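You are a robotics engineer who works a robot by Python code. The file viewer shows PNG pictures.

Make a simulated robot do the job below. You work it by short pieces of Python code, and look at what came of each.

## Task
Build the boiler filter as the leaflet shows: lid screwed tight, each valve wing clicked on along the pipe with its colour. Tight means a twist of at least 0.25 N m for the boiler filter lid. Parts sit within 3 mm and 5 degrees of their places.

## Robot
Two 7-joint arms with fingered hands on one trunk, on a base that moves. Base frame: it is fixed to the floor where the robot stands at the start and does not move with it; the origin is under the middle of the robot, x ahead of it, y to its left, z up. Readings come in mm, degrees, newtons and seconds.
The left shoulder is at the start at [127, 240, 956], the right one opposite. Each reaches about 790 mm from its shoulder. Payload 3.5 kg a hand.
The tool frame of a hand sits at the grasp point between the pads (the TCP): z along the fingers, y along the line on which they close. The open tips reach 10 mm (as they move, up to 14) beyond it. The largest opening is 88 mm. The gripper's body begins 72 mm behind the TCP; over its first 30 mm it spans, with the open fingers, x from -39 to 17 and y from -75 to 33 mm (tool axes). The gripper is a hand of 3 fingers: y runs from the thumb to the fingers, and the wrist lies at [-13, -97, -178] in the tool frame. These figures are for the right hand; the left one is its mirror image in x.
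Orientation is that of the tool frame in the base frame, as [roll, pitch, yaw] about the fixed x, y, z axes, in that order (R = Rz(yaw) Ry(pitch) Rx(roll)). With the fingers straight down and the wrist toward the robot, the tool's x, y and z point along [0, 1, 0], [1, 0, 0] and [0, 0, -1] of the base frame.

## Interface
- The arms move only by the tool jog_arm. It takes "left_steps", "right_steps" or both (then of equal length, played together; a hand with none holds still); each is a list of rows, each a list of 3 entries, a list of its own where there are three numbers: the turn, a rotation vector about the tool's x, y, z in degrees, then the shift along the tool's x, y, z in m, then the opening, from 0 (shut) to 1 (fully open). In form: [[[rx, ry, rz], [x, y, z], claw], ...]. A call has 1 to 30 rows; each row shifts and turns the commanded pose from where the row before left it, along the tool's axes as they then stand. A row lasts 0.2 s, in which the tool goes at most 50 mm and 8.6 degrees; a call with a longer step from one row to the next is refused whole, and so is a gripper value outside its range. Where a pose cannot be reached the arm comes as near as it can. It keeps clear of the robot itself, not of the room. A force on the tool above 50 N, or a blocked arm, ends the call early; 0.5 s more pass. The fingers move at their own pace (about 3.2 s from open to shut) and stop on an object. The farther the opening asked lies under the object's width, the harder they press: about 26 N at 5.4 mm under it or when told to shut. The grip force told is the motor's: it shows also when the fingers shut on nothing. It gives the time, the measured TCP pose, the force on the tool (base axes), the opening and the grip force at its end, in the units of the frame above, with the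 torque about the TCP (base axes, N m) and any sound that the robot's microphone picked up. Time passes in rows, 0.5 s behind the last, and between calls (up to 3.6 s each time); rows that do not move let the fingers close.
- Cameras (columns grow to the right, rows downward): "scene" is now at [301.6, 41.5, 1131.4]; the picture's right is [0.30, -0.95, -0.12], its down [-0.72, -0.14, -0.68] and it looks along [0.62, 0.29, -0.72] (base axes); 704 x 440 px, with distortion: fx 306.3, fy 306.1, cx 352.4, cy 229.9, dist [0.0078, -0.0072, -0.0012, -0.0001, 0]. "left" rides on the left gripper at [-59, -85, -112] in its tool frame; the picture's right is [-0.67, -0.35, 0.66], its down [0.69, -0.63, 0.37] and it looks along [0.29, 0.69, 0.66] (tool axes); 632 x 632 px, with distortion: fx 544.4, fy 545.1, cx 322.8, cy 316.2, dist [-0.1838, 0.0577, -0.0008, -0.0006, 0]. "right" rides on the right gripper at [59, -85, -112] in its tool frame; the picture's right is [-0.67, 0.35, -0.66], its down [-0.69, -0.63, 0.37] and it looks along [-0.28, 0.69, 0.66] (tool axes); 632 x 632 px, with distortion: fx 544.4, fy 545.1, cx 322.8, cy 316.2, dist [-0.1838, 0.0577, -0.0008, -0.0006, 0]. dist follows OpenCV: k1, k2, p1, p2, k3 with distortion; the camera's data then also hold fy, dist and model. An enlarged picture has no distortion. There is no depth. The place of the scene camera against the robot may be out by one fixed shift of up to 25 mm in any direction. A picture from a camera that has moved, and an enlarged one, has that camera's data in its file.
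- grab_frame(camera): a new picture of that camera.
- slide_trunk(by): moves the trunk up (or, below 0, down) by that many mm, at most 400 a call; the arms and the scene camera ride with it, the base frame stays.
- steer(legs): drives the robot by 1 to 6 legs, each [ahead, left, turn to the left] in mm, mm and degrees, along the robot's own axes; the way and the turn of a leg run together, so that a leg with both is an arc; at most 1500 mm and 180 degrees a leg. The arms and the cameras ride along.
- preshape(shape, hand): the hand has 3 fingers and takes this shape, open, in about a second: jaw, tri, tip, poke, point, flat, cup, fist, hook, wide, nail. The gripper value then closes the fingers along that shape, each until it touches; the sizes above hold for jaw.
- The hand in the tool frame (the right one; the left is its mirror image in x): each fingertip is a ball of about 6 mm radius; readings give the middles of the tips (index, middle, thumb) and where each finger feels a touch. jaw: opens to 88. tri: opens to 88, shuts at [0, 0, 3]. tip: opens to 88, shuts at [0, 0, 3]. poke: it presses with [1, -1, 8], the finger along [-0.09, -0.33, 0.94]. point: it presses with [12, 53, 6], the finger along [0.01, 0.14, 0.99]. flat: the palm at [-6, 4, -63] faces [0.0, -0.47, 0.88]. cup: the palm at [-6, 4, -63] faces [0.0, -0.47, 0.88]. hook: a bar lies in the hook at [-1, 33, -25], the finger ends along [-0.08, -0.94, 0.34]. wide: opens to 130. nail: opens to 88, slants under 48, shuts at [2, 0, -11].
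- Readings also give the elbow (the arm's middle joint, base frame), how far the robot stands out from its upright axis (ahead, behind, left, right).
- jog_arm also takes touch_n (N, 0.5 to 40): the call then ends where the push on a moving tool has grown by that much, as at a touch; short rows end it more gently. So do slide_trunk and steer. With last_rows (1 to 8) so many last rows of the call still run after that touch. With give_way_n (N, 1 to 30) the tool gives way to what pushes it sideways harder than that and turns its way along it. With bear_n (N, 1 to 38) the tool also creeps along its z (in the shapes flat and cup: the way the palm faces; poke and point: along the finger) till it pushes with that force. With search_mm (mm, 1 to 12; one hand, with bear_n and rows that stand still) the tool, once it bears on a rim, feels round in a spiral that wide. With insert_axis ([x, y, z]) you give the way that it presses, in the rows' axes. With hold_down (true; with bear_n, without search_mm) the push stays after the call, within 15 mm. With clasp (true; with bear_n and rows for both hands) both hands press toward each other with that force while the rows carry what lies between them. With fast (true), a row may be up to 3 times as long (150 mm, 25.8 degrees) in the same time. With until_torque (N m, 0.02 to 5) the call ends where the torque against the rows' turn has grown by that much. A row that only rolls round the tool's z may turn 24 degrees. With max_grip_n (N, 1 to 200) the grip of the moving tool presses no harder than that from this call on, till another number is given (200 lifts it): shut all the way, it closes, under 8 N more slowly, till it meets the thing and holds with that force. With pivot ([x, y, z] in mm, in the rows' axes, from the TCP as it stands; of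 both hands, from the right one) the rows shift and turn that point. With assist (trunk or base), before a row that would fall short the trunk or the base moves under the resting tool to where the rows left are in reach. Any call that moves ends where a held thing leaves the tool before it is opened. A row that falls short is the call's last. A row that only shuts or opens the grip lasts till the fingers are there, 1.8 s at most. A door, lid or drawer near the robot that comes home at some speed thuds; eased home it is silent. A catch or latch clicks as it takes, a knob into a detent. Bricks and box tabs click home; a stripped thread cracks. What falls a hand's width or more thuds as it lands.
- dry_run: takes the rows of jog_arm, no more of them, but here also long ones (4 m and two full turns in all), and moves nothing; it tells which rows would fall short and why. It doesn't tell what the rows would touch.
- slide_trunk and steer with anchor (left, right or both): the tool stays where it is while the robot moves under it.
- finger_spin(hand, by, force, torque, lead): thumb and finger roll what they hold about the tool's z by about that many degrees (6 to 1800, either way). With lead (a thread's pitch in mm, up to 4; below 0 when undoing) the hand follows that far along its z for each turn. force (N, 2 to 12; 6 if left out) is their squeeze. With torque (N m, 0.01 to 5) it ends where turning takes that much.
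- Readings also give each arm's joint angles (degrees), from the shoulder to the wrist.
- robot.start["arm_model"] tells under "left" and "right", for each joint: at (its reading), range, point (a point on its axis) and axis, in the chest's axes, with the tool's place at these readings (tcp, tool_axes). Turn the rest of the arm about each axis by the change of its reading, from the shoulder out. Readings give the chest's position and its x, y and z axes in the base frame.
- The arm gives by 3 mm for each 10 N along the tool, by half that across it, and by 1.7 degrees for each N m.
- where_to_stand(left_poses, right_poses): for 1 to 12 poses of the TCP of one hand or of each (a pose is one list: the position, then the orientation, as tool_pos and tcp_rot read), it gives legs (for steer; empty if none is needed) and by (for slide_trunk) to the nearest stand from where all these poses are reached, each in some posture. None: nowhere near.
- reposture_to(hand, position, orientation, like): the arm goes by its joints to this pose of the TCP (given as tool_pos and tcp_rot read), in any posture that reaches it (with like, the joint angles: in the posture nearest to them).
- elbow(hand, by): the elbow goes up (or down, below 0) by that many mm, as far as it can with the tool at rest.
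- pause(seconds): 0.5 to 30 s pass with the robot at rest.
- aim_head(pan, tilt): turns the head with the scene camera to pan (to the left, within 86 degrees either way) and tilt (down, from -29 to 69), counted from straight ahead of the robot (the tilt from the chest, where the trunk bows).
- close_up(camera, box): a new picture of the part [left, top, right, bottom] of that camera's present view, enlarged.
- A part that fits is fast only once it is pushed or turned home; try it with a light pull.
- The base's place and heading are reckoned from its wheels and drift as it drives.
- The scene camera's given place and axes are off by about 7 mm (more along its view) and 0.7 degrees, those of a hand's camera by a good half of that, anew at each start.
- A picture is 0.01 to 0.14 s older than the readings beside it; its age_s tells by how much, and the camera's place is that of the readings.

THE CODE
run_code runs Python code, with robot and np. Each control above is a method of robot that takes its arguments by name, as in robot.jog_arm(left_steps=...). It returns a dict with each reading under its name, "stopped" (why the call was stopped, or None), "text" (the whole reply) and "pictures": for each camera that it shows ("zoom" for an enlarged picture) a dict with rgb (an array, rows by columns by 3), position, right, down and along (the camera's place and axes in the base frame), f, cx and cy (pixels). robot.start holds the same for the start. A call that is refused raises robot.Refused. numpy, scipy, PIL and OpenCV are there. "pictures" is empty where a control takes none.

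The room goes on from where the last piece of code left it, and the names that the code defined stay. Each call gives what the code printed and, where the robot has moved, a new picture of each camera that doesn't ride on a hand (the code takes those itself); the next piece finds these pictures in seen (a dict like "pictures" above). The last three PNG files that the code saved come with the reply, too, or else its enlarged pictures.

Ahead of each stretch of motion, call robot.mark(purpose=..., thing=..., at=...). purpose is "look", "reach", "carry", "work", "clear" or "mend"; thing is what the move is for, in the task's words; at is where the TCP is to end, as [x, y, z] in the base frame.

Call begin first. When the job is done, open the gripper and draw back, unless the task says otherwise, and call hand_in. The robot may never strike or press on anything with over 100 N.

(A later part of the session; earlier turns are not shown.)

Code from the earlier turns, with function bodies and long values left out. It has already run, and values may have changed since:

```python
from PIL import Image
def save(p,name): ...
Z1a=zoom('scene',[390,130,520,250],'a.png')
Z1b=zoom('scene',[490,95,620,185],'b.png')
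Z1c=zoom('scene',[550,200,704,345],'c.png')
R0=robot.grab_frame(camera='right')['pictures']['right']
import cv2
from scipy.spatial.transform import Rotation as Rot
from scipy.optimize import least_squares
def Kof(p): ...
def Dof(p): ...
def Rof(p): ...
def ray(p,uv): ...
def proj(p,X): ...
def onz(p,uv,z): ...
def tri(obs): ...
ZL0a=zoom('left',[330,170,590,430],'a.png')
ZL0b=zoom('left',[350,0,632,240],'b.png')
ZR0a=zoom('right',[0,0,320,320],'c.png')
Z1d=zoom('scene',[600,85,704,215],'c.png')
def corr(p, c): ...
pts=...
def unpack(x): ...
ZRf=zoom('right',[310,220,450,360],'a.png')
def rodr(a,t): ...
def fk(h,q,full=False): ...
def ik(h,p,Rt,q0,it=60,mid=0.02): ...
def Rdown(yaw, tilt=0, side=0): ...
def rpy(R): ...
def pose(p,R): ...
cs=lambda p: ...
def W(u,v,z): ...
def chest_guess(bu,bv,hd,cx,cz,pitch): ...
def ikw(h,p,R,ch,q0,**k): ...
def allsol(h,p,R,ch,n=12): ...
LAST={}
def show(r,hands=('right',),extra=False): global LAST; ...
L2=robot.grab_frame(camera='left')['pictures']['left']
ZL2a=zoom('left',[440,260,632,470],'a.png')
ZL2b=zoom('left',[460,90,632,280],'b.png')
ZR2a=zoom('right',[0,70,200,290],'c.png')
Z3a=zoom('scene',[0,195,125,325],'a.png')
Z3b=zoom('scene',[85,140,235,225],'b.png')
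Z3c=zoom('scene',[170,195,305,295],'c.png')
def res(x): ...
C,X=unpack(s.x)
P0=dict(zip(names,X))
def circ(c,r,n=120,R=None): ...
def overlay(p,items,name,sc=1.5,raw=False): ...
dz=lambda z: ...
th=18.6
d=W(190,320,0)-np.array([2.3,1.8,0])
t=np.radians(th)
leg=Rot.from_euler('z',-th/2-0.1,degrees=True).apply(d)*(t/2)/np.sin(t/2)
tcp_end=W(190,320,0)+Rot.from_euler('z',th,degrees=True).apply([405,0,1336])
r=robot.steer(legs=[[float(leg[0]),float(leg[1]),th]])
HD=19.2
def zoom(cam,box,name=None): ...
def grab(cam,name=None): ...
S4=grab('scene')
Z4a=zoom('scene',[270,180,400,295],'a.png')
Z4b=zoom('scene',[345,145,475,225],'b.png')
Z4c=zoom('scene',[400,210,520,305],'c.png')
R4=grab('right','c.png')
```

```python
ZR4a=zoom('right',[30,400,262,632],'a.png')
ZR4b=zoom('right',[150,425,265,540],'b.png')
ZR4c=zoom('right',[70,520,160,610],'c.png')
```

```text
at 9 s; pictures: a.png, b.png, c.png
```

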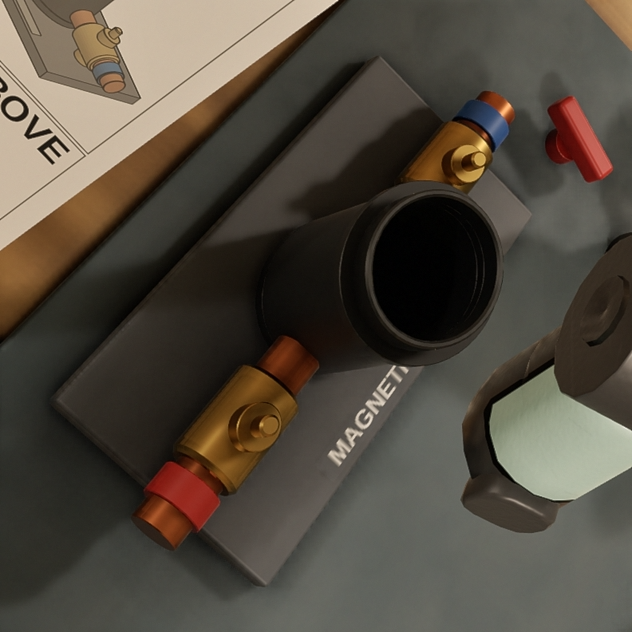

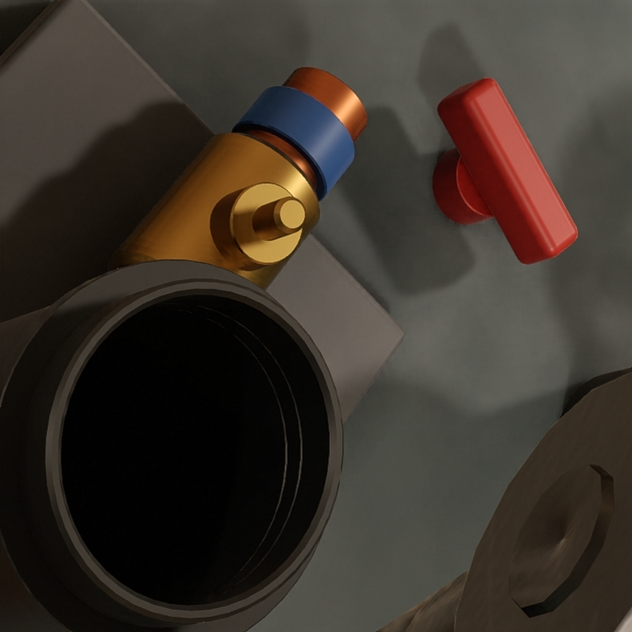

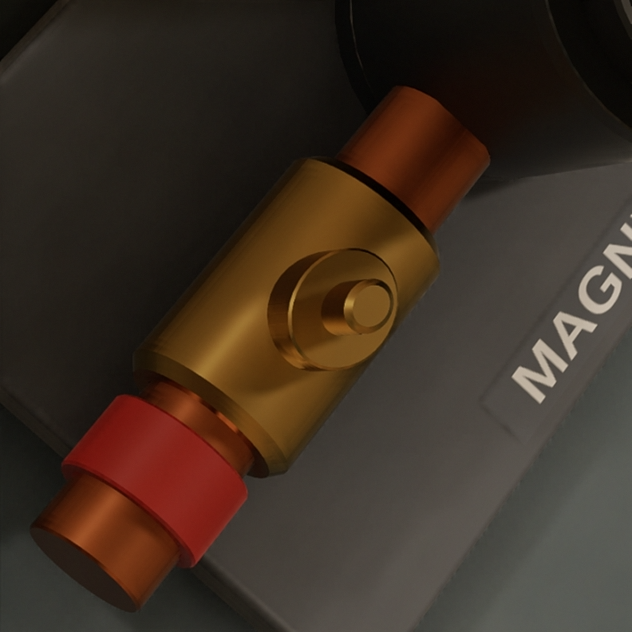

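```python
add={'yel':[(Z4b,(389,75))],'lid':[(Z4b,(121,131))],'sieve':[(Z4b,(557,155))],'cupY':[(Z4b,(360,208))],
'body':[(Z4a,(296,129)),(ZR4a,(432,268))],'stemR':[(Z4a,(324,291)),(ZR4c,(372,303))],'pipeR':[(Z4a,(343,399)),(ZR4c,(83,568))],
'plNR':[(Z4a,(449,374)),(ZR4a,(263,587))],'plNL':[(Z4a,(228,418)),(ZR4a,(54,401))],'plFR':[(Z4a,(372,104)),(ZR4b,(405,334))],
'bFL':[(Z4c,(158,62))],'bFR':[(Z4c,(305,35))],'bNL':[(Z4c,(181,110))],'bNR':[(Z4c,(332,82))],'matNR':[(Z4c,(578,377))],'matFR':[(Z4b,(463,92))],'ring':[(Z4c,(341,232))]}
for k in add: pts[k]+=add[k]
pts['stemB']=[(ZL2a,(118,208)),(ZR4b,(291,213))]
pts['plFL']=[(ZL2a,(53,318)),(ZR4a,(378,56)),(Z4a,(187,135)),(ZL0a,(43,331))]
pts['wingR']=[(ZL2a,(120,76)),(ZR4b,(523,165)),(Z4a,(347,38)),(ZL0a,(113,82)),(Z3a,(360,41))]
pts['wingB']=[(Z1c,(321,343)),(Z3c,(180,361)),(Z4c,(311,373))]
pts.pop('cupG')
def pkey(p): return (p['cam'],)+tuple(np.round(p['position'],1))
def full(p,C,E,N):
    q=corr(p,C[p['cam']])
    n=N.get(pkey(p))
    if n is not None: q=corr(q,n)
    if p.get('ep',0)==0:
        R=Rot.from_rotvec(np.radians(E[:3])).as_matrix(); o=np.array([600,300,850.])
        q['position']=R@(q['position']-o)+o+E[3:]
        for k in('right','down','along'): q[k]=R@q[k]
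    return q
def nuv(p,uv):
    return cv2.undistortPointsIter(np.array(uv,float).reshape(-1,1,2),Kof(p),Dof(p),None,None,(3,50,1e-9))[:,0]
E=np.zeros(6); N={}
CE={}   # circle edges: name -> list of (pic, uv array)
CI={}   # circles: name -> dict(g=group,z,r)
G={}    # group -> xy
same_z=[('bFL','bFR'),('bFL','bNL'),('bNL','bNR'),('plNR','plNL'),('plNR','plFR'),('plNR','plFL'),('matNL','matNR'),('matNL','matFR'),('stemR','stemB')]
def bundle(verbose=True):
    global C,E,N,P0
    names=list(pts); cn=[n for n in CI if CE.get(n)]; gn=sorted({CI[n]['g'] for n in cn})
    pics={}
    for n in names:
        for p,uv in pts[n]: pics[pkey(p)]=p
    for n in cn:
        for p,uv in CE[n]: pics[pkey(p)]=p
    ks=list(pics)
    po=[(i,pkey(p),nuv(p,uv)[0],p['f']/(2.0 if 'dist' not in p else .9)) for i,n in enumerate(names) for p,uv in pts[n]]
    co=[(i,gn.index(CI[n]['g']),pkey(p),np.c_[nuv(p,uv),np.ones(len(uv))],p['f']) for i,n in enumerate(cn) for p,uv in CE[n]]
    x0=np.r_[C['s'],C['l'],C['r'],E,np.concatenate([N.get(k,np.zeros(6)) for k in ks]),np.concatenate([P0[n] if n in P0 else tri([(cs(p),uv) for p,uv in pts[n]])[0] for n in names]),[v for g in gn for v in G[g]],[v for n in cn for v in(CI[n]['z'],CI[n]['r'])]]
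    def un(x):
        i=27+6*len(ks); j=i+3*len(names); k=j+2*len(gn)
        return {'s':x[:9],'l':x[9:15],'r':x[15:21]},x[21:27],dict(zip(ks,x[27:i].reshape(-1,6))),x[i:j].reshape(-1,3),x[j:k].reshape(-1,2),x[k:].reshape(-1,2)
    cache={}
    def f(x):
        C,E,N,X,GG,ZR=un(x); out=[]; Q={}
        for k in ks:
            key=(k,C[k[0]].tobytes(),E.tobytes(),N[k].tobytes())
            if key not in cache:
                q=full(pics[k],C,E,N); cache[key]=(q['position'],np.array([q['right'],q['down'],q['along']]).T)
            Q[k]=cache[key]
        for i,k,m,w in po:
            c=(X[i]-Q[k][0])@Q[k][1]; out.append((c[:2]/c[2]-m)*w)
        for i,g,k,m,ff in co:
            o,R=Q[k]; d=m@R.T; s=(ZR[i,0]-o[2])/d[:,2]; P=o[:2]+d[:,:2]*s[:,None]-GG[g]; rr=np.linalg.norm(P,axis=1)
            nh=P/rr[:,None]; fs=1/np.sqrt(1+((nh*d[:,:2]).sum(1)/d[:,2])**2)
            out.append((rr-ZR[i,1])*fs/s*ff/1.0*np.sqrt(min(1,6/len(m))))
        out+=[C['s'][:3]/.45,C['s'][3:6]/5,C['s'][6:]/12]
        for k in 'lr': out+=[C[k][:3]/.3,C[k][3:]/2.5]
        out+=[E/np.array([.1,.1,1,10,10,.5])]
        for k in ks: out.append(N[k]/np.array([.08,.08,.08,.3,.3,.3]))
        P=dict(zip(names,X))
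        out.append([(P[a][2]-P[b][2])/.2 for a,b in same_z if a in P and b in P])
        return np.concatenate(out)
    s=least_squares(f,x0,loss='soft_l1',max_nfev=25)
    C,E,N,X,GG,ZR=un(s.x); P0=dict(zip(names,X))
    for g,v in zip(gn,GG): G[g]=v
    for n,v in zip(cn,ZR): CI[n]['z'],CI[n]['r']=v
    if verbose:
        print(C,'E',E,'chi2',round(float((s.fun**2).sum()),1),len(s.fun))
        print({n:P0[n].round(1).tolist() for n in names})
        for n in cn: print(n,G[CI[n]['g']],round(CI[n]['z'],2),round(CI[n]['r'],2),len(CE[n]))
    return s
cs=lambda p:full(p,C,E,N)
s=bundle()
for k in N: print(k,N[k])
```

```text
{'s': array([  0.28,  -0.44,   0.39,  -0.62,   0.22,  -2.66,   5.99, -14.26,   0.89]), 'l': array([-0.09,  0.08, -0.06, -1.95, -0.55,  0.9 ]), 'r': array([-0.21,  0.04, -0.  , -0.87,  2.19, -0.69])} E [-0.04  0.06  0.27  4.74  7.42 -0.03] chi2 88.6 326
{'yel': [815.6, 178.8, 935.1], 'bFL': [700.1, 173.2, 833.9], 'bFR': [717.4, 95.2, 833.9], 'bNL': [669.0, 166.2, 833.9], 'bNR': [686.2, 88.0, 833.9], 'cupY': [816.0, 178.9, 856.3], 'lid': [789.7, 296.5, 926.2], 'body': [637.9, 396.9, 942.8], 'stemR': [571.0, 381.8, 895.5], 'pipeR': [526.7, 372.4, 861.8], 'plNR': [553.9, 316.9, 837.1], 'plNL': [528.7, 433.8, 837.1], 'plFR': [749.8, 361.0, 837.1], 'matNL': [428.9, 439.7, 825.6], 'matNR': [525.9, 10.7, 825.6], 'sieve': [776.0, 110.7, 923.0], 'ring': [598.3, 102.5, 831.5], 'matFR': [935.3, 103.4, 825.6], 'stemB': [707.9, 412.4, 895.5], 'plFL': [724.3, 476.5, 837.1], 'wingR': [795.0, 376.7, 850.7], 'wingB': [514.8, 140.2, 854.4]}
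('l', np.float64(320.8), np.float64(329.4), np.float64(1232.1)) [-0.   -0.02  0.02 -0.03 -0.02  0.08]
('r', np.float64(318.8), np.float64(61.3), np.float64(1218.8)) [-0.    0.01  0.02  0.01  0.01 -0.02]
('s', np.float64(268.0), np.float64(99.0), np.float64(1152.9)) [0.01 0.01 0.03 0.02 0.01 0.02]
('s', np.float64(301.6), np.float64(41.5), np.float64(1131.4)) [-0.03 -0.02 -0.03 -0.01  0.03 -0.03]
('l', np.float64(321.0), np.float64(330.0), np.float64(1460.3)) [-0.    0.03 -0.02  0.01  0.01 -0.07]
('r', np.float64(321.6), np.float64(60.3), np.float64(1447.9)) [-0.12 -0.03 -0.05 -0.04  0.09 -0.01]
('s', np.float64(117.9), np.float64(-32.4), np.float64(1398.1)) [ 0.12 -0.04  0.01 -0.07 -0.09  0.03]
('s', np.float64(236.5), np.float64(355.8), np.float64(1398.2)) [-0.04  0.04 -0.    0.06  0.05 -0.03]
('r', np.float64(396.1), np.float64(510.4), np.float64(1450.1)) [ 0.09  0.02  0.02  0.01 -0.07  0.02]
at 9 s; pictures: none, as the robot has not moved
```

```python
H=12.6
U=np.array([np.cos(np.radians(H)),np.sin(np.radians(H)),0]);V=np.array([-U[1],U[0],0])
uvz=lambda p:np.array([np.dot(p,U),np.dot(p,V),p[2]])
def chest(r=None):
    r=r or LAST; return np.array(r['chest position']),np.array(r['chest axes']).T
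def cur(h,r=None):
    r=r or LAST; return np.array(r[h+'_tool_pos']),Rot.from_euler('xyz',r[h+'_tcp_rot'],degrees=True).as_matrix()
ch=chest()
print({n:uvz(P0[n]).round(0).tolist() for n in P0})
print('leaflet TR',uvz(tri([(cs(S4),(237,157)),(cs(R4),(185,365)),(cs(L2),(344,386))])[0]),'BR',uvz(onz(cs(S4),(273,312),824)))
def simpath(h,q1):
    q0=np.array(LAST[h+'_joint angles']); c,Rc=chest(); sx=1 if h=='right' else -1
    for t in np.linspace(0,1,9):
        p,R,P,A=fk(h,q0+(q1-q0)*t,True); p=c+Rc@p; R=Rc@R
        print(round(t,2),'tcp',uvz(p).round(),'cam',uvz(p+R@[59*sx,-85,-112]).round(),'wr',uvz(c+Rc@P[5]).round(),'el',uvz(c+Rc@P[3]).round(),'z',R[:,2].round(1))
pR=np.array([770,112,1000.]); RR=Rdown(H+30)
qR,e1,e2,el=ikw('right',pR,RR,ch,[35,45,-15,80,85,-85,10],mid=.005); print(qR,e1,e2); simpath('right',qR)
pL=W(590,290,915); RL=Rdown(H-20,22)
qL,e1,e2,el=ikw('left',pL,RL,ch,[20,15,-50,105,5,-60,50],mid=.005); print(qL,e1,e2); simpath('left',qL)
```

```text
{'yel': [835.0, -3.0, 935.0], 'bFL': [721.0, 16.0, 834.0], 'bFR': [721.0, -64.0, 834.0], 'bNL': [689.0, 16.0, 834.0], 'bNR': [689.0, -64.0, 834.0], 'cupY': [835.0, -3.0, 856.0], 'lid': [835.0, 117.0, 926.0], 'body': [709.0, 248.0, 943.0], 'stemR': [641.0, 248.0, 895.0], 'pipeR': [595.0, 249.0, 862.0], 'plNR': [610.0, 188.0, 837.0], 'plNL': [611.0, 308.0, 837.0], 'plFR': [810.0, 189.0, 837.0], 'matNL': [515.0, 336.0, 826.0], 'matNR': [516.0, -104.0, 826.0], 'sieve': [781.0, -61.0, 923.0], 'ring': [606.0, -30.0, 832.0], 'matFR': [935.0, -103.0, 826.0], 'stemB': [781.0, 248.0, 895.0], 'plFL': [811.0, 307.0, 837.0], 'wingR': [858.0, 194.0, 851.0], 'wingB': [533.0, 25.0, 854.0]}
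leaflet TR [ 731.43  365.44 1086.  ] BR [581.54 372.37 824.  ]
[ 32.85  58.16  -4.28  79.26  96.06 -87.64   5.31] 2.1268859807002749e-13 3.337742218618645e-14
0.0 tcp [ 586.  360. 1340.] cam [ 494.  408. 1453.] wr [ 490.  335. 1518.] el [ 444.   53. 1488.] z [ 0.  0. -1.]
0.12 tcp [ 550.  433. 1338.] cam [ 519.  409. 1485.] wr [ 538.  315. 1502.] el [ 487.   38. 1442.] z [-0.5  0.4 -0.8]
0.25 tcp [ 549.  468. 1409.] cam [ 586.  371. 1520.] wr [ 589.  282. 1480.] el [ 519.   19. 1390.] z [-0.8  0.6 -0.1]
0.38 tcp [ 626.  435. 1495.] cam [ 685.  295. 1512.] wr [ 638.  238. 1448.] el [ 536.   -5. 1333.] z [-0.5  0.7  0.6]
0.5 tcp [ 763.  334. 1513.] cam [ 772.  202. 1438.] wr [ 682.  182. 1405.] el [ 539.  -31. 1276.] z [0.2 0.4 0.9]
0.62 tcp [ 885.  198. 1426.] cam [ 807.  116. 1323.] wr [ 714.  116. 1353.] el [ 528.  -59. 1221.] z [0.9 0.1 0.5]
0.75 tcp [ 928.   73. 1266.] cam [ 786.   52. 1215.] wr [ 730.   42. 1294.] el [ 504.  -87. 1172.] z [ 1.  -0.1 -0.2]
0.88 tcp [ 880.  -11. 1106.] cam [ 733.    2. 1144.] wr [ 725.  -37. 1234.] el [ 468. -114. 1132.] z [ 0.6 -0.1 -0.8]
1.0 tcp [ 776.  -59. 1000.] cam [ 673.  -50. 1112.] wr [ 698. -118. 1178.] el [ 422. -139. 1102.] z [ 0. -0. -1.]
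[ 19.1    5.25 -49.38 113.67   7.47 -80.06  56.14] 1.302446348448666e-13 1.8139689740571922e-14
0.0 tcp [ 542.  744. 1355.] cam [ 464.  675. 1466.] wr [ 443.  744. 1532.] el [ 183.  786. 1419.] z [ 0.  0. -1.]
0.12 tcp [ 551.  829. 1255.] cam [ 487.  752. 1370.] wr [ 461.  819. 1437.] el [ 188.  832. 1348.] z [-0. -0. -1.]
0.25 tcp [ 557.  865. 1136.] cam [ 505.  786. 1255.] wr [ 481.  852. 1324.] el [ 199.  856. 1268.] z [-0.1 -0.  -1. ]
0.38 tcp [ 564.  852. 1016.] cam [ 517.  772. 1138.] wr [ 500.  838. 1208.] el [ 214.  857. 1185.] z [-0.2 -0.  -1. ]
0.5 tcp [574. 791. 914.] cam [ 524.  714. 1036.] wr [ 514.  780. 1108.] el [ 232.  834. 1105.] z [-0.2 -0.  -1. ]
0.62 tcp [587. 691. 843.] cam [523. 622. 963.] wr [ 519.  689. 1035.] el [ 250.  790. 1036.] z [-0.2  0.  -1. ]
0.75 tcp [599. 564. 816.] cam [512. 508. 929.] wr [512. 576. 999.] el [267. 727. 982.] z [-0.1  0.  -1. ]
0.88 tcp [602. 423. 839.] cam [491. 387. 937.] wr [ 488.  460. 1003.] el [281. 651. 947.] z [ 0.1  0.  -1. ]
1.0 tcp [590. 290. 915.] cam [456. 276. 987.] wr [ 447.  355. 1044.] el [289. 569. 935.] z [ 0.4 -0.  -0.9]
at 9 s; pictures: none, as the robot has not moved
```

```python
from scipy.spatial.transform import Slerp
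def simpath(h,q1,q0=None,n=7):
    q0=np.array(LAST[h+'_joint angles']) if q0 is None else np.array(q0); c,Rc=chest(); sx=1 if h=='right' else -1
    a=c+Rc@fk(h,q0)[0]; b=c+Rc@fk(h,q1)[0]
    for t in np.linspace(0,1,n):
        p,R,P,A=fk(h,q0+(q1-q0)*t,True); p=c+Rc@p; R=Rc@R
        s=np.clip((p-a)@(b-a)/((b-a)@(b-a)),0,1)
        print(round(t,2),'tcp',uvz(p).round(),'dev',round(np.linalg.norm(p-a-s*(b-a))),'wr',uvz(c+Rc@P[5]).round(),'el',uvz(c+Rc@P[3]).round(),'z',R[:,2].round(1))
def track(h,q,a,Ra,b,Rb,n=15):
    sl=Slerp([0,1],Rot.from_matrix([Ra,Rb]))
    for t in np.linspace(0,1,n): q,e1,e2,el=ikw(h,a+(b-a)*t,sl(t).as_matrix(),chest(),q,mid=0,it=15)
    return q,e1,e2,el
a,Ra=cur('right')
for mid,yw in ((W(720,40,1080),10),(W(740,-20,1060),20)):
    q,e1,e2,el=track('right',LAST['right_joint angles'],a,Ra,mid,Rdown(H+yw)); print(q,e1,e2)
    simpath('right',qR,q)
for tgt in (W(520,400,1120),W(500,380,1060)):
    qL,e1,e2,el=ikw('left',tgt,Rdown(H-20,15),ch,[50,45,-50,115,60,-70,50],mid=.005); print(qL,e1,e2); simpath('left',qL)
a,Ra=cur('left')
print(track('left',LAST['left_joint angles'],a,Ra,W(560,300,960),RL))
```

```text
[ 102.25   91.14 -103.92  113.06 -118.5    52.43 -144.8 ] 1.4210854715202004e-14 1.2095455627963064e-14
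0.0 tcp [ 720.   40. 1080.] dev 0 wr [ 627.   11. 1258.] el [ 408. -160. 1333.] z [ 0. -0. -1.]
0.17 tcp [ 742.  173. 1150.] dev 152 wr [ 653.   31. 1265.] el [ 435. -151. 1311.] z [-0.2  0.7 -0.6]
0.33 tcp [ 795.  204. 1270.] dev 262 wr [ 675.   41. 1268.] el [ 455. -143. 1279.] z [-0.   1.   0.2]
0.5 tcp [ 869.  113. 1325.] dev 296 wr [ 693.   34. 1264.] el [ 465. -139. 1239.] z [0.5 0.4 0.7]
0.67 tcp [ 909.  -15. 1247.] dev 257 wr [ 707.    5. 1250.] el [ 464. -137. 1194.] z [ 0.9 -0.3  0.3]
0.83 tcp [ 870.  -75. 1099.] dev 137 wr [ 711.  -47. 1223.] el [ 450. -138. 1147.] z [ 0.7 -0.4 -0.6]
1.0 tcp [ 776.  -59. 1000.] dev 0 wr [ 698. -118. 1178.] el [ 422. -139. 1102.] z [ 0. -0. -1.]
[  96.85   93.36 -104.97  100.75  -94.31   40.77 -170.  ] 3.9665050296969855 7.030648725054218
0.0 tcp [ 740.  -16. 1061.] dev 0 wr [ 653.  -65. 1238.] el [ 399. -169. 1321.] z [-0.   0.1 -1. ]
0.17 tcp [ 796.  103. 1151.] dev 159 wr [ 678.  -33. 1246.] el [ 426. -159. 1301.] z [-0.1  0.8 -0.6]
0.33 tcp [ 853.  118. 1258.] dev 263 wr [ 696.  -11. 1248.] el [ 447. -151. 1271.] z [0.2 1.  0.2]
0.5 tcp [ 902.   34. 1289.] dev 284 wr [ 708.   -5. 1245.] el [ 458. -145. 1233.] z [0.7 0.4 0.7]
0.67 tcp [ 912.  -61. 1206.] dev 229 wr [ 715.  -21. 1234.] el [ 458. -142. 1191.] z [ 0.9 -0.3  0.2]
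0.83 tcp [ 862.  -90. 1078.] dev 120 wr [ 714.  -60. 1213.] el [ 446. -140. 1146.] z [ 0.6 -0.5 -0.6]
1.0 tcp [ 776.  -59. 1000.] dev 0 wr [ 698. -118. 1178.] el [ 422. -139. 1102.] z [ 0. -0. -1.]
[  67.92   45.04  -47.    142.     86.59 -124.62  117.39] 39.194922637224316 7.571397478294716
0.0 tcp [ 542.  744. 1355.] dev 0 wr [ 443.  744. 1532.] el [ 183.  786. 1419.] z [ 0.  0. -1.]
0.17 tcp [ 532.  779. 1275.] dev 86 wr [ 448.  781. 1460.] el [ 184.  828. 1358.] z [-0.1 -0.1 -1. ]
0.33 tcp [ 541.  765. 1197.] dev 140 wr [ 470.  771. 1387.] el [ 211.  851. 1293.] z [-0.1 -0.1 -1. ]
0.5 tcp [ 562.  709. 1137.] dev 157 wr [ 495.  718. 1329.] el [ 260.  854. 1237.] z [-0.1 -0.1 -1. ]
0.67 tcp [ 581.  623. 1105.] dev 135 wr [ 505.  633. 1293.] el [ 323.  833. 1195.] z [-0.1 -0.1 -1. ]
0.83 tcp [ 583.  520. 1100.] dev 81 wr [ 484.  539. 1276.] el [ 390.  790. 1173.] z [ 0. -0. -1.]
1.0 tcp [ 557.  413. 1115.] dev 0 wr [ 430.  457. 1268.] el [ 449.  727. 1170.] z [ 0.2 -0.  -1. ]
[  50.67   31.7   -51.61  142.     72.57 -137.31  115.1 ] 46.070509890351964 8.876869969916482
0.0 tcp [ 542.  744. 1355.] dev 0 wr [ 443.  744. 1532.] el [ 183.  786. 1419.] z [ 0.  0. -1.]
0.17 tcp [ 528.  797. 1244.] dev 119 wr [ 458.  794. 1435.] el [ 188.  833. 1346.] z [-0.1 -0.1 -1. ]
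0.33 tcp [ 528.  789. 1135.] dev 193 wr [ 484.  784. 1333.] el [ 214.  856. 1266.] z [-0.3 -0.1 -1. ]
0.5 tcp [ 542.  730. 1052.] dev 214 wr [ 508.  721. 1251.] el [ 260.  852. 1191.] z [-0.3 -0.1 -0.9]
0.67 tcp [ 558.  635. 1005.] dev 185 wr [ 510.  622. 1202.] el [ 316.  820. 1128.] z [-0.3  0.  -1. ]
0.83 tcp [ 562.  517. 1001.] dev 110 wr [ 479.  516. 1186.] el [ 373.  763. 1084.] z [-0.1  0.1 -1. ]
1.0 tcp [ 536.  396. 1036.] dev 0 wr [ 412.  431. 1193.] el [ 422.  686. 1062.] z [ 0.2  0.  -1. ]
(array([ -64.  ,  145.  ,   64.39,  142.  ,   49.7 , -118.34,  170.  ]), np.float64(352.27531996625686), np.float64(49.60855747994208), array([ 171.81,  819.22, 1361.97]))
at 9 s; pictures: none, as the robot has not moved
```

```python
for tgt,tl in ((W(580,290,1080),22),(W(570,280,1040),22),(W(560,270,1000),22)):
    qL,e1,e2,el=ikw('left',tgt,Rdown(H-20,tl),ch,[45,35,-55,125,40,-80,70],mid=.005); print(qL,e1,e2); simpath('left',qL)
    print('  then',track('left',qL,tgt,Rdown(H-20,tl),W(626,291,845),RL))
```

```text
[  54.14   13.52  -50.6   128.27   50.77 -123.68   95.69] 2.0495186137532011e-13 3.131546143220408e-14
0.0 tcp [ 542.  744. 1355.] dev 0 wr [ 443.  744. 1532.] el [ 183.  786. 1419.] z [ 0.  0. -1.]
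0.17 tcp [ 540.  812. 1245.] dev 130 wr [ 459.  811. 1430.] el [ 191.  839. 1332.] z [-0.1 -0.1 -1. ]
0.33 tcp [ 561.  803. 1128.] dev 226 wr [ 497.  805. 1320.] el [ 227.  858. 1238.] z [-0.2 -0.1 -1. ]
0.5 tcp [ 596.  726. 1040.] dev 264 wr [ 537.  729. 1233.] el [ 284.  839. 1153.] z [-0.2 -0.1 -1. ]
0.67 tcp [ 628.  598. 1000.] dev 236 wr [ 552.  605. 1188.] el [ 350.  783. 1089.] z [-0.1 -0.  -1. ]
0.83 tcp [ 630.  442. 1017.] dev 145 wr [ 521.  468. 1185.] el [ 408.  697. 1054.] z [ 0.1  0.  -1. ]
1.0 tcp [ 580.  290. 1080.] dev 0 wr [ 437.  355. 1209.] el [ 444.  593. 1047.] z [ 0.4 -0.  -0.9]
  then (array([ 45.98,  20.08, -76.07,  98.34,   8.22, -71.58,  95.57]), np.float64(2.604892696897332e-13), np.float64(1.8650609263455715e-14), array([ 257.46,  702.96, 1012.98]))
[  47.43   11.76  -55.27  127.02   39.66 -117.8    91.39] 2.8563464471519893e-13 7.195780997723208e-15
0.0 tcp [ 542.  744. 1355.] dev 0 wr [ 443.  744. 1532.] el [ 183.  786. 1419.] z [ 0.  0. -1.]
0.17 tcp [ 542.  821. 1234.] dev 144 wr [ 463.  816. 1420.] el [ 191.  840. 1330.] z [-0.1 -0.1 -1. ]
0.33 tcp [ 559.  816. 1103.] dev 249 wr [ 500.  810. 1298.] el [ 224.  859. 1232.] z [-0.2 -0.1 -1. ]
0.5 tcp [ 590.  736. 1002.] dev 290 wr [ 536.  731. 1198.] el [ 276.  838. 1141.] z [-0.2 -0.1 -1. ]
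0.67 tcp [618. 602. 954.] dev 259 wr [ 548.  602. 1144.] el [ 335.  781. 1071.] z [-0.2  0.  -1. ]
0.83 tcp [620. 439. 969.] dev 158 wr [ 513.  461. 1139.] el [ 386.  694. 1028.] z [ 0.1  0.1 -1. ]
1.0 tcp [ 570.  280. 1040.] dev 0 wr [ 427.  345. 1169.] el [ 418.  589. 1016.] z [ 0.4 -0.  -0.9]
  then (array([ 44.6 ,  19.7 , -74.62,  98.31,   7.74, -71.18,  93.66]), np.float64(2.666192676669783e-13), np.float64(3.031020174151652e-14), array([ 252.61,  701.  , 1007.93]))
[  42.12   11.14  -60.29  124.61   29.57 -110.99   88.87] 2.2914314707516465e-13 3.313852957722601e-14
0.0 tcp [ 542.  744. 1355.] dev 0 wr [ 443.  744. 1532.] el [ 183.  786. 1419.] z [ 0.  0. -1.]
0.17 tcp [ 543.  830. 1225.] dev 156 wr [ 465.  821. 1412.] el [ 191.  841. 1328.] z [-0.1 -0.1 -1. ]
0.33 tcp [ 556.  828. 1083.] dev 269 wr [ 501.  817. 1278.] el [ 222.  859. 1228.] z [-0.2 -0.1 -1. ]
0.5 tcp [583. 748. 970.] dev 313 wr [ 535.  736. 1167.] el [ 268.  838. 1134.] z [-0.3 -0.  -1. ]
0.67 tcp [608. 609. 912.] dev 279 wr [ 542.  603. 1104.] el [ 320.  780. 1058.] z [-0.2  0.1 -1. ]
0.83 tcp [609. 438. 923.] dev 170 wr [ 504.  455. 1096.] el [ 367.  693. 1011.] z [ 0.1  0.1 -1. ]
1.0 tcp [ 560.  270. 1000.] dev 0 wr [ 417.  335. 1129.] el [395. 589. 995.] z [ 0.4 -0.  -0.9]
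  then (array([ 43.35,  19.32, -73.3 ,  98.29,   7.31, -70.81,  91.91]), np.float64(2.9536706862851543e-13), np.float64(2.1931928751683072e-14), array([ 248.18,  699.01, 1003.41]))
at 9 s; pictures: none, as the robot has not moved
```

```python
CMD={}   # commanded pose per hand
CLAW={'left':1.0,'right':1.0}
def rows_from(p0,R0,poses,claws):
    rows=[]
    for (p,R),c in zip(poses,claws):
        rows.append([[float(x) for x in Rot.from_matrix(R0.T@R).as_rotvec(degrees=True)],[float(x) for x in R0.T@(p-p0)/1000],float(c)])
        p0,R0=p,R
    return rows
def plan(p0,R0,way,v=36,w=7,blend=30,n=None,ease=True):
    # way: list of (p,R); smooth corner-blended path, eased speed
    P=[np.array(p0,float)]+[np.array(a,float) for a,_ in way]; Rs=[R0]+[b for _,b in way]
    Ls=[max(np.linalg.norm(P[i+1]-P[i])/v,np.degrees(Rot.from_matrix(Rs[i].T@Rs[i+1]).magnitude())/w,1e-6) for i in range(len(way))]
    S=np.r_[0,np.cumsum(Ls)]; sl=Slerp(S,Rot.from_matrix(Rs)); P=np.array(P)
    lin=lambda s:np.array([np.interp(s,S,P[:,k]) for k in range(3)])
    def pos(s):
        for i in range(1,len(S)-1):
            b=min(blend/v,Ls[i-1]/2,Ls[i]/2)
            if b>0 and abs(s-S[i])<b:
                t=(s-S[i]+b)/(2*b); return (1-t)**2*lin(S[i]-b)+2*t*(1-t)*P[i]+t*t*lin(S[i]+b)
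        return lin(s)
    m=n or 1
    while True:
        k=np.arange(m); wt=np.minimum(1,np.minimum((k+1)/2.5,(m-k)/3.)) if ease else np.ones(m)
        if n or wt.sum()>=S[-1]: break
        m+=1
    ss=np.minimum(np.cumsum(wt)/wt.sum()*S[-1],S[-1])
    return [(pos(s),sl(s).as_matrix()) for s in ss]
def move(h,way,claw=None,v=36,w=7,blend=30,hold=0,dry=False,ease=True,quiet=False,n=None,claw_from=0,**kw):
    p0,R0=CMD[h]; ps=plan(p0,R0,way,v,w,blend,n,ease); ps+=[ps[-1]]*hold
    c=CLAW[h] if claw is None else claw
    rows=rows_from(p0,R0,ps,[CLAW[h] if i<claw_from else c for i in range(len(ps))])
    if dry:
        print(len(rows),robot.dry_run(**{h+'_steps':rows})['text']); return
    r=robot.jog_arm(**{h+'_steps':rows},**kw); CLAW[h]=c
    show(r,() if quiet else (h,))
    CMD[h]=ps[-1] if (r['stopped'] is None and 'bear_n' not in kw and 'give_way_n' not in kw) else cur(h,r)
    return r
def mark(purpose,thing,at): robot.mark(purpose=purpose,thing=thing,at=[float(round(x,1)) for x in at])
CMD['left']=cur('left')
move('left',[(W(570,330,1050),RL),(W(626,291,860),RL)],dry=True)
mark('reach','sieve',[776,111,918])
try:
    r=robot.reposture_to(hand='right',position=[float(x) for x in pR],orientation=[float(x) for x in rpy(RR)],like=[float(x) for x in qR]); show(r,('right','left'),True)
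    CMD['right']=(pR,RR)
except robot.Refused as e: print('refused',e)
```

```text
22 left hand would fall short: row 12, 13, 14, 15, 16, 17, 18, 19, 20, 21, 22 (row 12: joint 1, 2 at its end (1 is at the shoulder); short by 24.0 mm and 2.0 degrees; another posture of the arm reaches the last pose; with assist the robot looks for a place from which the rows are in reach)
left fingertips at the last pose, as now bent (base frame): [[593.0, 411.0, 877.0], [596.0, 425.0, 876.0], [502.0, 428.0, 841.0]]
t 13.7 stopped: None
  right pos [769.3, 112.1, 999.4] rot [179.9, 0.2, 132.6] F [0.5, -0.5, 0.0] T [0.0, 0.01, 0.01] open 87.9 grip 0.1
   tips [[5.5, 49.5, 1.4], [-8.3, 49.9, 3.4], [0.0, -50.5, 1.2]] q [32.0, 60.1, -5.5, 80.3, 97.3, -85.6, 5.1] elbow [439.8, -48.9, 1106.7]
  left pos [372.7, 848.3, 1350.2] rot [179.8, 0.0, 109.1] F [0.6, 0.7, -0.8] T [-0.01, 0.04, 0.02] open 87.6 grip 0.1
   tips [[-5.1, 49.0, 2.0], [9.3, 49.8, 2.9], [-0.4, -50.1, 1.5]] q [10.2, 128.2, 20.9, 94.3, 146.2, -88.1, 45.6] elbow [7.1, 810.1, 1416.5]
  trunk travel left (down, up) [-298.0, 156.0]
  robot x, y, heading [117.1, 348.8, 19.2]
  stands out [605.0, 256.0, 544.0, 563.0]
  chest position [106.8, 347.9, 1222.7]
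  chest axes [[0.9421, 0.3284, -0.068], [-0.3292, 0.9443, 0.0002], [0.0643, 0.0221, 0.9977]]
  head pan, tilt [-20.1, 49.0]
at 14 s; pictures: scene
```

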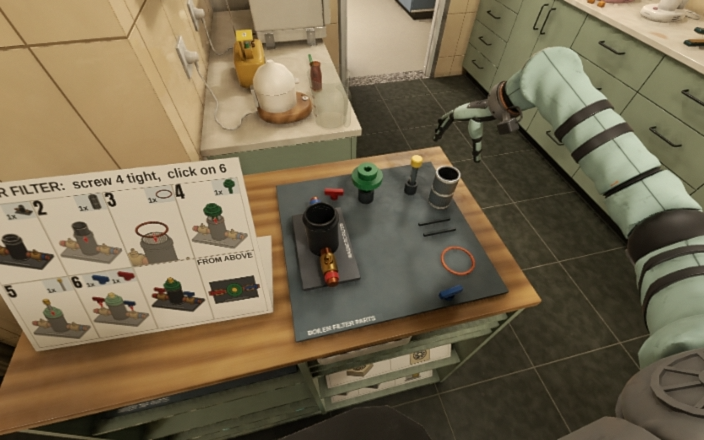

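```python
R5=grab('right','a.png'); r5=LAST
def zat(cam,X,half,name=None,ref=None):
    p=ref or grab(cam); q=cs(p); u,v=proj(q,X)[0]
    d=np.linalg.norm(np.array(X)-q['position']); hh=half/d*p['f']
    Hh,Ww=p['rgb'].shape[:2]; hw=hh*Ww/Hh
    hw=min(hw,Ww/2);hh=min(hh,Hh/2)
    u=np.clip(u,hw,Ww-hw); v=np.clip(v,hh,Hh-hh)
    return zoom(cam,[u-hw,v-hh,u+hw,v+hh],name)
ZR5a=zat('right',P0['sieve'],45,'b.png',R5)
Z5a=zoom('scene',[410,105,528,178],'c.png')
print(proj(cs(ZR5a),P0['sieve']))
p,R=cur('right'); tips=p+np.array(LAST['right_fingertips'])@R.T; print(proj(cs(Z5a),tips))
```

```text
[[333.33 297.45]]
[[163.05 207.4 ]
 [183.86 195.78]
 [411.44 333.94]]
at 14 s; pictures: a.png, b.png, c.png
```

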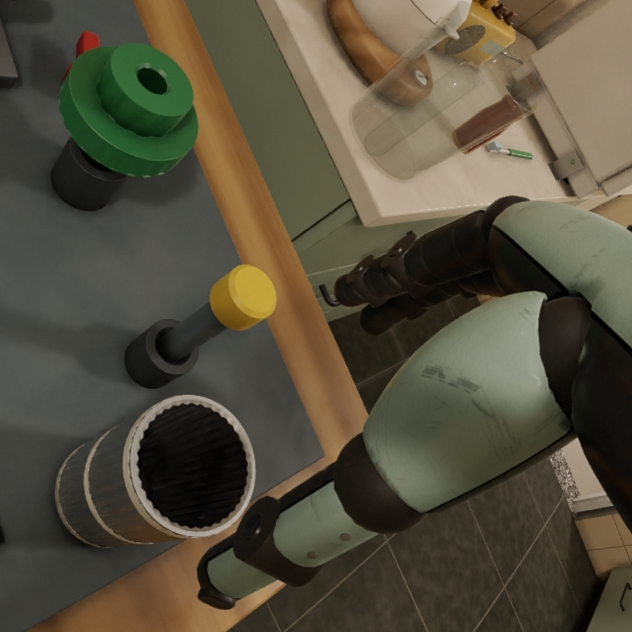

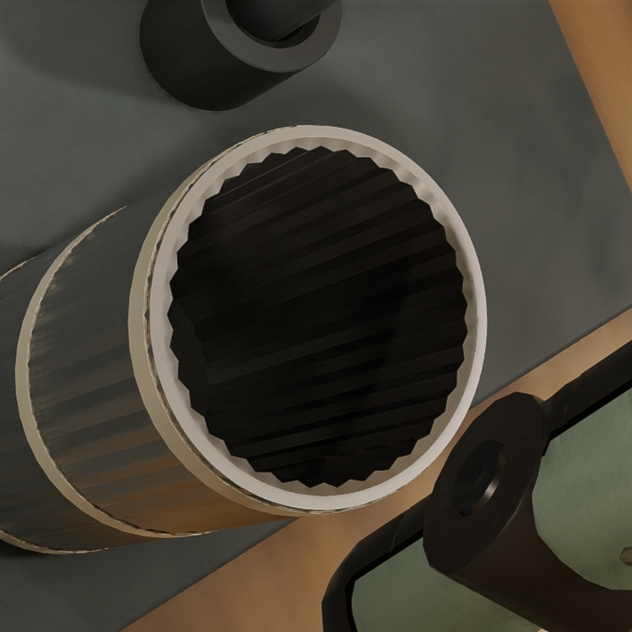

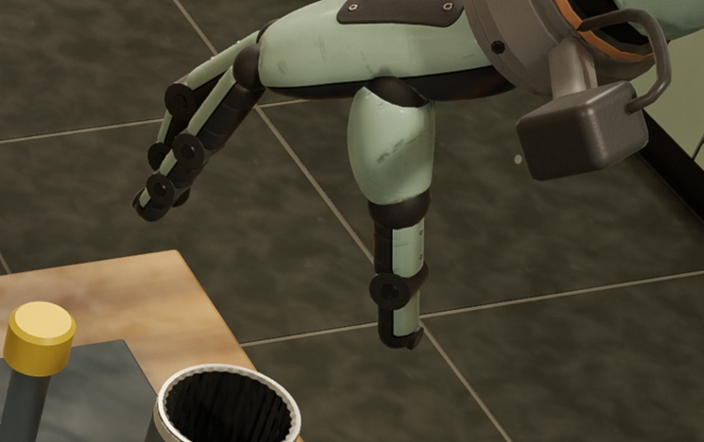

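```python
from scipy.ndimage import map_coordinates, gaussian_filter
def grads(p,s=1.0):
    key='_g%.1f'%s
    if key not in p:
        im=np.sqrt(p['rgb'].astype(np.float32)+4)
        p[key]=(gaussian_filter(im,(s,s,0),order=(0,1,0)),gaussian_filter(im,(s,s,0),order=(1,0,0)))
    return p[key]
def gsamp(p,uv,nn,s=1.0,sign=0):
    gx,gy=grads(p,s); co=[uv[...,1],uv[...,0]]
    g=np.stack([map_coordinates(gx[...,k],co,order=1)*nn[...,0]+map_coordinates(gy[...,k],co,order=1)*nn[...,1] for k in range(3)],-1)
    m=np.linalg.norm(g,axis=-1)
    return m if not sign else m*(g.sum(-1)*sign>0)
def snap(p,uv,mask=None,shift=(0,0),rs=12,rr=3,sign=0,loc=2.5):
    # uv closed curve; sign>0: brighter outside
    t=np.roll(uv,-1,0)-np.roll(uv,1,0); nn=np.c_[t[:,1],-t[:,0]]; nn/=np.linalg.norm(nn,axis=1)[:,None]
    c=uv.mean(0); nn*=np.sign(((uv-c)*nn).sum(1))[:,None]; rad=(uv-c)/np.linalg.norm(uv-c,axis=1).max()
    uv=uv+shift; Hh,Ww=p['rgb'].shape[:2]
    m=(uv[:,0]>4)&(uv[:,0]<Ww-5)&(uv[:,1]>4)&(uv[:,1]<Hh-5)
    if mask is not None: m&=mask
    uv,nn,rad=uv[m],nn[m],rad[m]
    g=np.arange(-rs,rs+.1,1.); D=np.array([(a,b,k) for a in g for b in g for k in np.arange(-rr,rr+.1,1.)])
    Q=uv[None]+D[:,None,:2]+D[:,None,2:]*rad[None]
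    sc=np.sqrt(gsamp(p,Q,nn[None],1.3,sign)).sum(1); Q=Q[sc.argmax()]
    for it in range(2):
        o=np.arange(-loc,loc+.01,.1); M=gsamp(p,Q[:,None]+o[None,:,None]*nn[:,None],nn[:,None],1.0,sign)
        i=M.argmax(1); st=M.max(1); ok=(i>0)&(i<len(o)-1)&(st>0.3*np.median(st))
        A=np.c_[nn,(rad*nn).sum(1)]; x=np.linalg.lstsq(np.r_[A[ok],.3*np.eye(3)],np.r_[o[i][ok],0,0,0],rcond=None)[0]
        out=Q+o[i][:,None]*nn; e=o[i]-A@x; Q=Q+x[:2]+x[2]*rad
    return out[ok&(np.abs(e)<1.6)]
def arcmask(q,c,P,arc):
    # arc in deg about the direction toward the camera (0 = near side, + = counterclockwise from above)
    if arc is None: return None
    d=q['position']-c; a=(np.degrees(np.arctan2(P[:,1]-c[1],P[:,0]-c[0])-np.arctan2(d[1],d[0])))%360
    arcs=arc if isinstance(arc,list) else [arc]
    return np.any([((a-lo)%360)<=(hi-lo) for lo,hi in arcs],axis=0)
def cc(n): return np.r_[G[CI[n]['g']],CI[n]['z']]
def edge(p,n,arc=None,store=True,**k):
    q=cs(p); c=cc(n); P=circ(c,CI[n]['r'],90); e=snap(p,proj(q,P),arcmask(q,c,P,arc),**k)
    if store: CE[n]=[x for x in CE.get(n,[]) if x[0] is not p]+[(p,e)]
    return e
def sheet(items,name,size=420,cols=3):
    tiles=[]
    for p,es in items:
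        a=np.vstack(es); c=(a.min(0)+a.max(0))/2; hh=(a.max(0)-a.min(0)).max()*.6+8; s=size/(2*hh)
        M=np.array([[s,0,size/2-s*c[0]],[0,s,size/2-s*c[1]]])
        im=cv2.warpAffine(p['rgb'],M,(size,size),flags=cv2.INTER_CUBIC); im=(255*(im/255.)**.65).astype(np.uint8).copy()
        for i,e in enumerate(es):
            for u,v in e@M[:,:2].T+M[:,2]: cv2.circle(im,(int(u*16),int(v*16)),14,[(0,255,255),(255,0,255),(255,0,0),(0,0,255)][i%4],-1,cv2.LINE_AA,4)
        tiles.append(im)
    while len(tiles)%cols: tiles.append(np.zeros_like(tiles[0]))
    Image.fromarray(np.vstack([np.hstack(tiles[i:i+cols]) for i in range(0,len(tiles),cols)])).save(name)
G.update(sieve=P0['sieve'][:2].copy(),lid=P0['lid'][:2].copy(),yel=P0['yel'][:2].copy(),body=P0['body'][:2].copy())
CI.update(sv=dict(g='sieve',z=923,r=26.3),knob=dict(g='lid',z=926.2,r=22.2),yt=dict(g='yel',z=935.1,r=10.3),bin=dict(g='body',z=942.3,r=27.6))
ZR5b=zat('right',P0['lid']-dz(20),50,None,R5); ZR5c=zat('right',P0['yel']-dz(35),50,None,R5)
it=[]
for p in (ZR0a,ZL2b,ZR2a,Z3b,Z4b): it.append((p,[edge(p,'sv',rs=6,rr=3,sign=-1)]))
it.append((ZR5a,[edge(ZR5a,'sv',shift=(-13,21),rs=8,rr=6,sign=-1)]))
sheet(it,'a.png')
it=[]
for p in (ZL0b,Z1b,ZL2b,ZR2a,Z3b,Z4b): it.append((p,[edge(p,'knob',rs=6,rr=3)]))
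it.append((ZR5b,[edge(ZR5b,'knob',rs=24,rr=4)]))
sheet(it,'b.png',cols=4,size=340)
it=[]
for p in (ZL0b,ZR0a,Z1d,ZL2b,ZR2a,Z3b,Z4b): it.append((p,[edge(p,'yt',rs=4,rr=1)]))
it.append((ZR5c,[edge(ZR5c,'yt',rs=24,rr=1)]))
sheet(it,'c.png',cols=4,size=300)
```

```text
at 14 s; pictures: a.png, b.png, c.png
```

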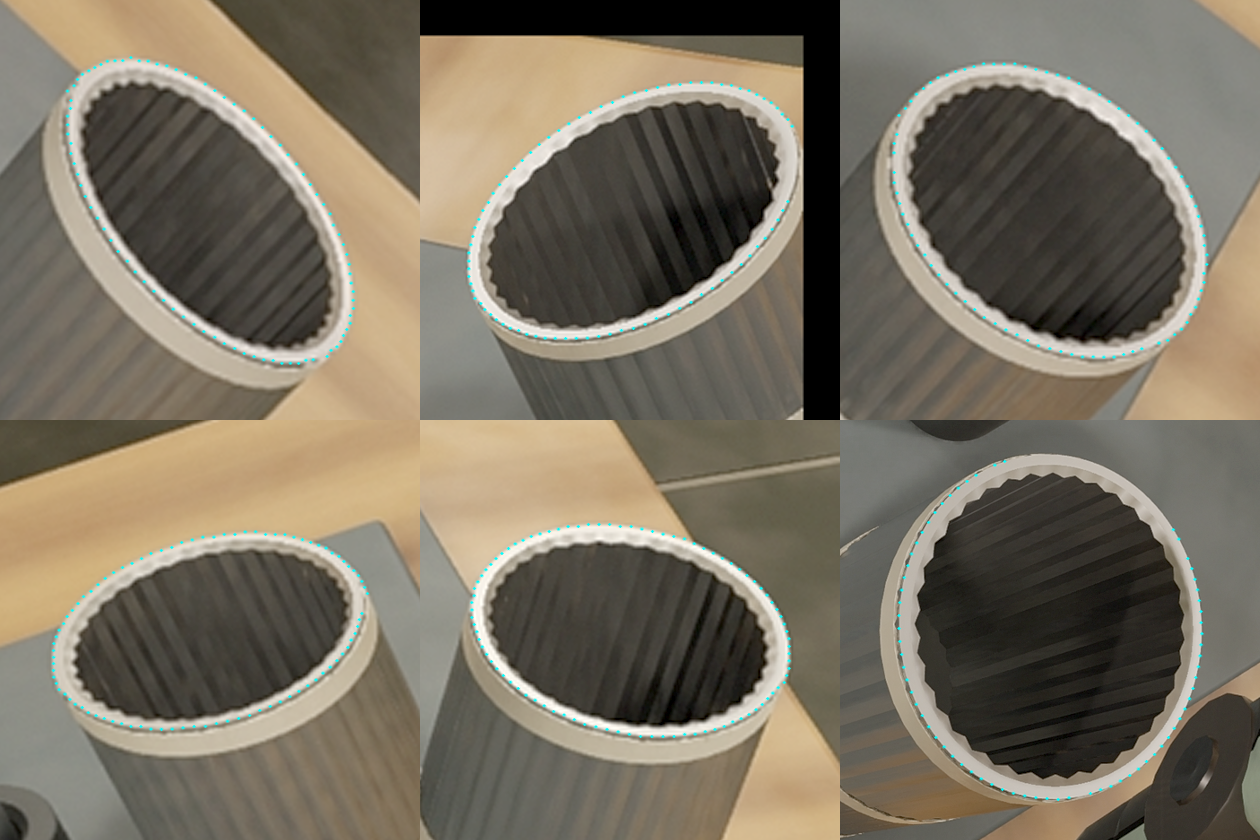

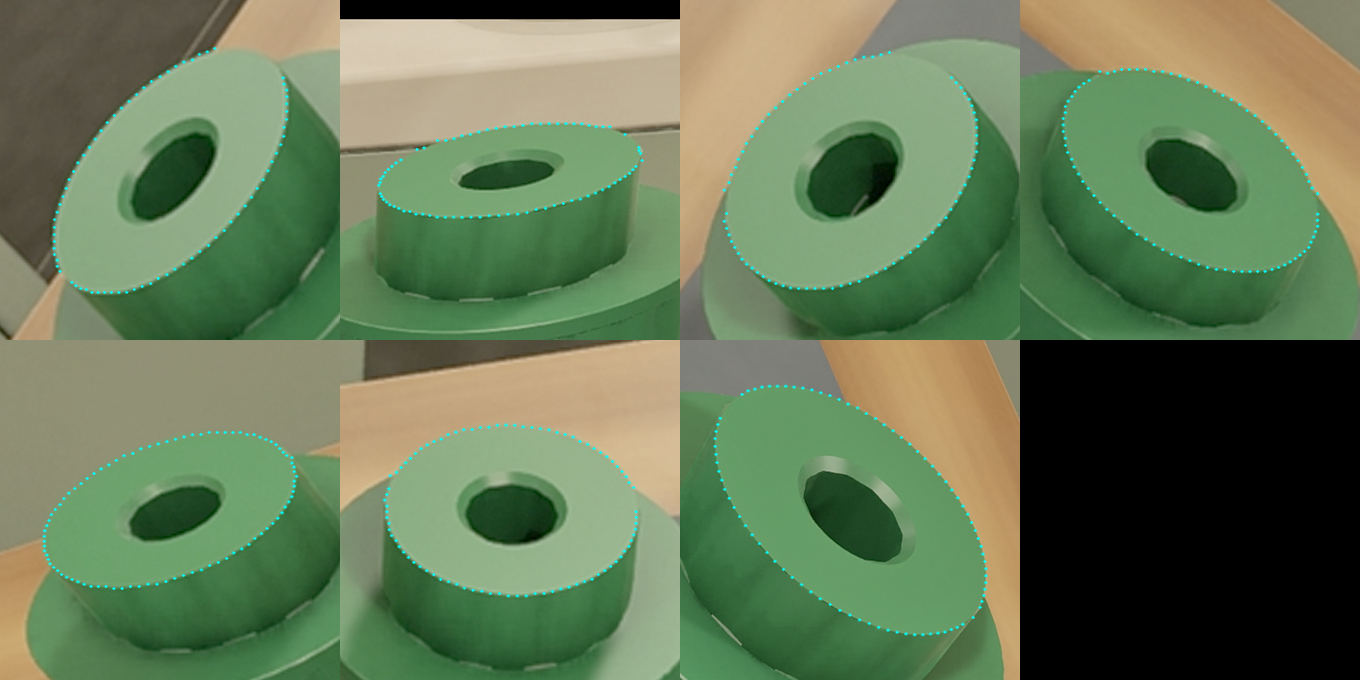

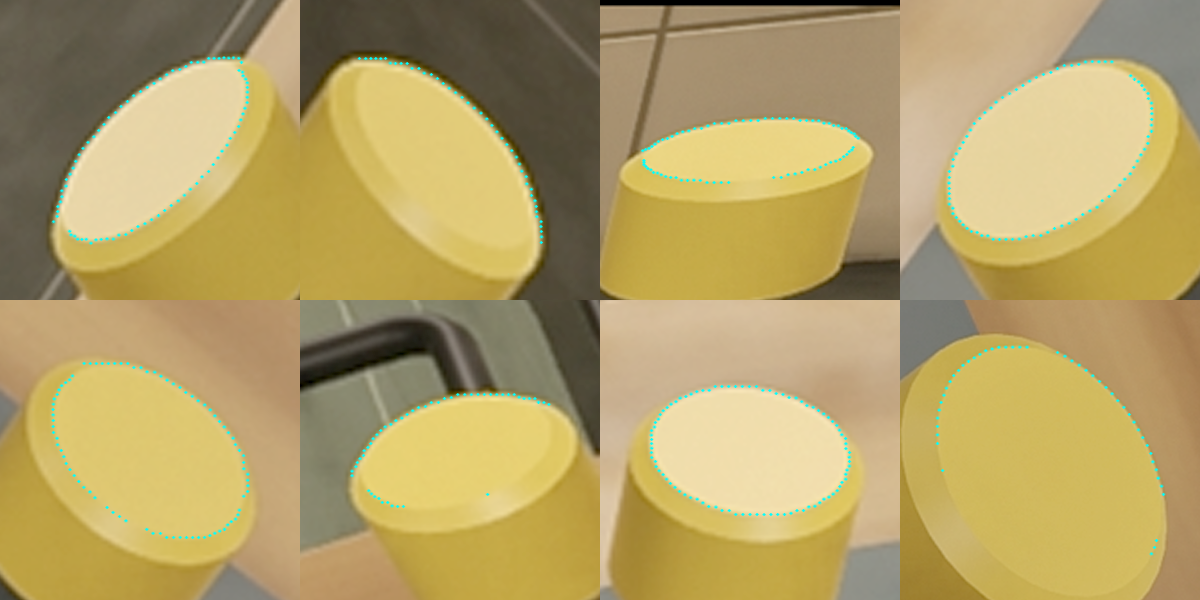

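```python
CE['yt']=[x for x in CE['yt'] if any(x[0] is p for p in (ZL2b,ZR2a,Z4b,ZR5c))]
it=[]
for p in (ZL0a,Z1a,ZL2a,Z3a,Z4a,ZR4b): it.append((p,[edge(p,'bin',rs=7,rr=3,sign=1)]))
sheet(it,'a.png')
a=np.linspace(0,2*np.pi,90,endpoint=False); ad=np.degrees(a)
def ball(p,c,r,lo,hi):
    e=snap(p,np.c_[c[0]+r*np.cos(a),c[1]+r*np.sin(a)],((ad-lo)%360)<=(hi-lo),rs=6,rr=3)
    m=np.c_[nuv(p,e),np.ones(len(e))]; m/=np.linalg.norm(m,axis=1)[:,None]
    x=np.linalg.lstsq(m,np.ones(len(m)),rcond=None)[0]; al=np.arccos(1/np.linalg.norm(x))
    return e,(x[0]/x[2]*p['f']+p['cx'],x[1]/x[2]*p['f']+p['cy']),np.sin(al)
e1,c1,s1=ball(ZRf,(177,321),73,85,225); e2,c2,s2=ball(ZRf,(297,447),76,70,215)
sheet([(ZRf,[e1,e2])],'b.png',cols=1,size=600)
p0,R0_=np.array([405.4,2.1,1108.3]),Rot.from_euler('xyz',[-179.7,0.2,90.0],degrees=True).as_matrix()
print(c1,c2,s1*184,s2*190)
print('cam in tool',R0_.T@(R0['position']-p0),(R0_.T@Rof(R0)).round(4).tolist())
p,R=cur('right',r5); print(R.T@(R5['position']-p),(R.T@Rof(R5)).round(4).tolist())
TIPO=np.array([[5.3,49.25,1.7],[-8.8,49.85,3.15],[0.2,-50.3,1.35]])
print(proj(ZRf,p0+TIPO@R0_.T),proj(corr(ZRf,C['r']),p0+TIPO@R0_.T))
```

```text
(np.float64(176.6945209133546), np.float64(320.2446416456709)) (np.float64(292.14112717987854), np.float64(449.4435730637339)) 5.546690674701547 5.714059552094488
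cam in tool [  58.81  -87.18 -110.25] [[-0.6703, -0.6861, -0.2829], [0.3486, -0.6276, 0.6961], [-0.6551, 0.368, 0.6598]]
[  59.    -84.04 -112.05] [[-0.6722, -0.6848, -0.2813], [0.35, -0.6288, 0.6943], [-0.6524, 0.3683, 0.6624]]
[[ 189.94  333.04]
 [ 297.52  461.57]
 [-380.62 1648.58]] [[ 199.42  295.68]
 [ 306.26  424.57]
 [-360.78 1584.97]]
at 14 s; pictures: a.png, b.png
```

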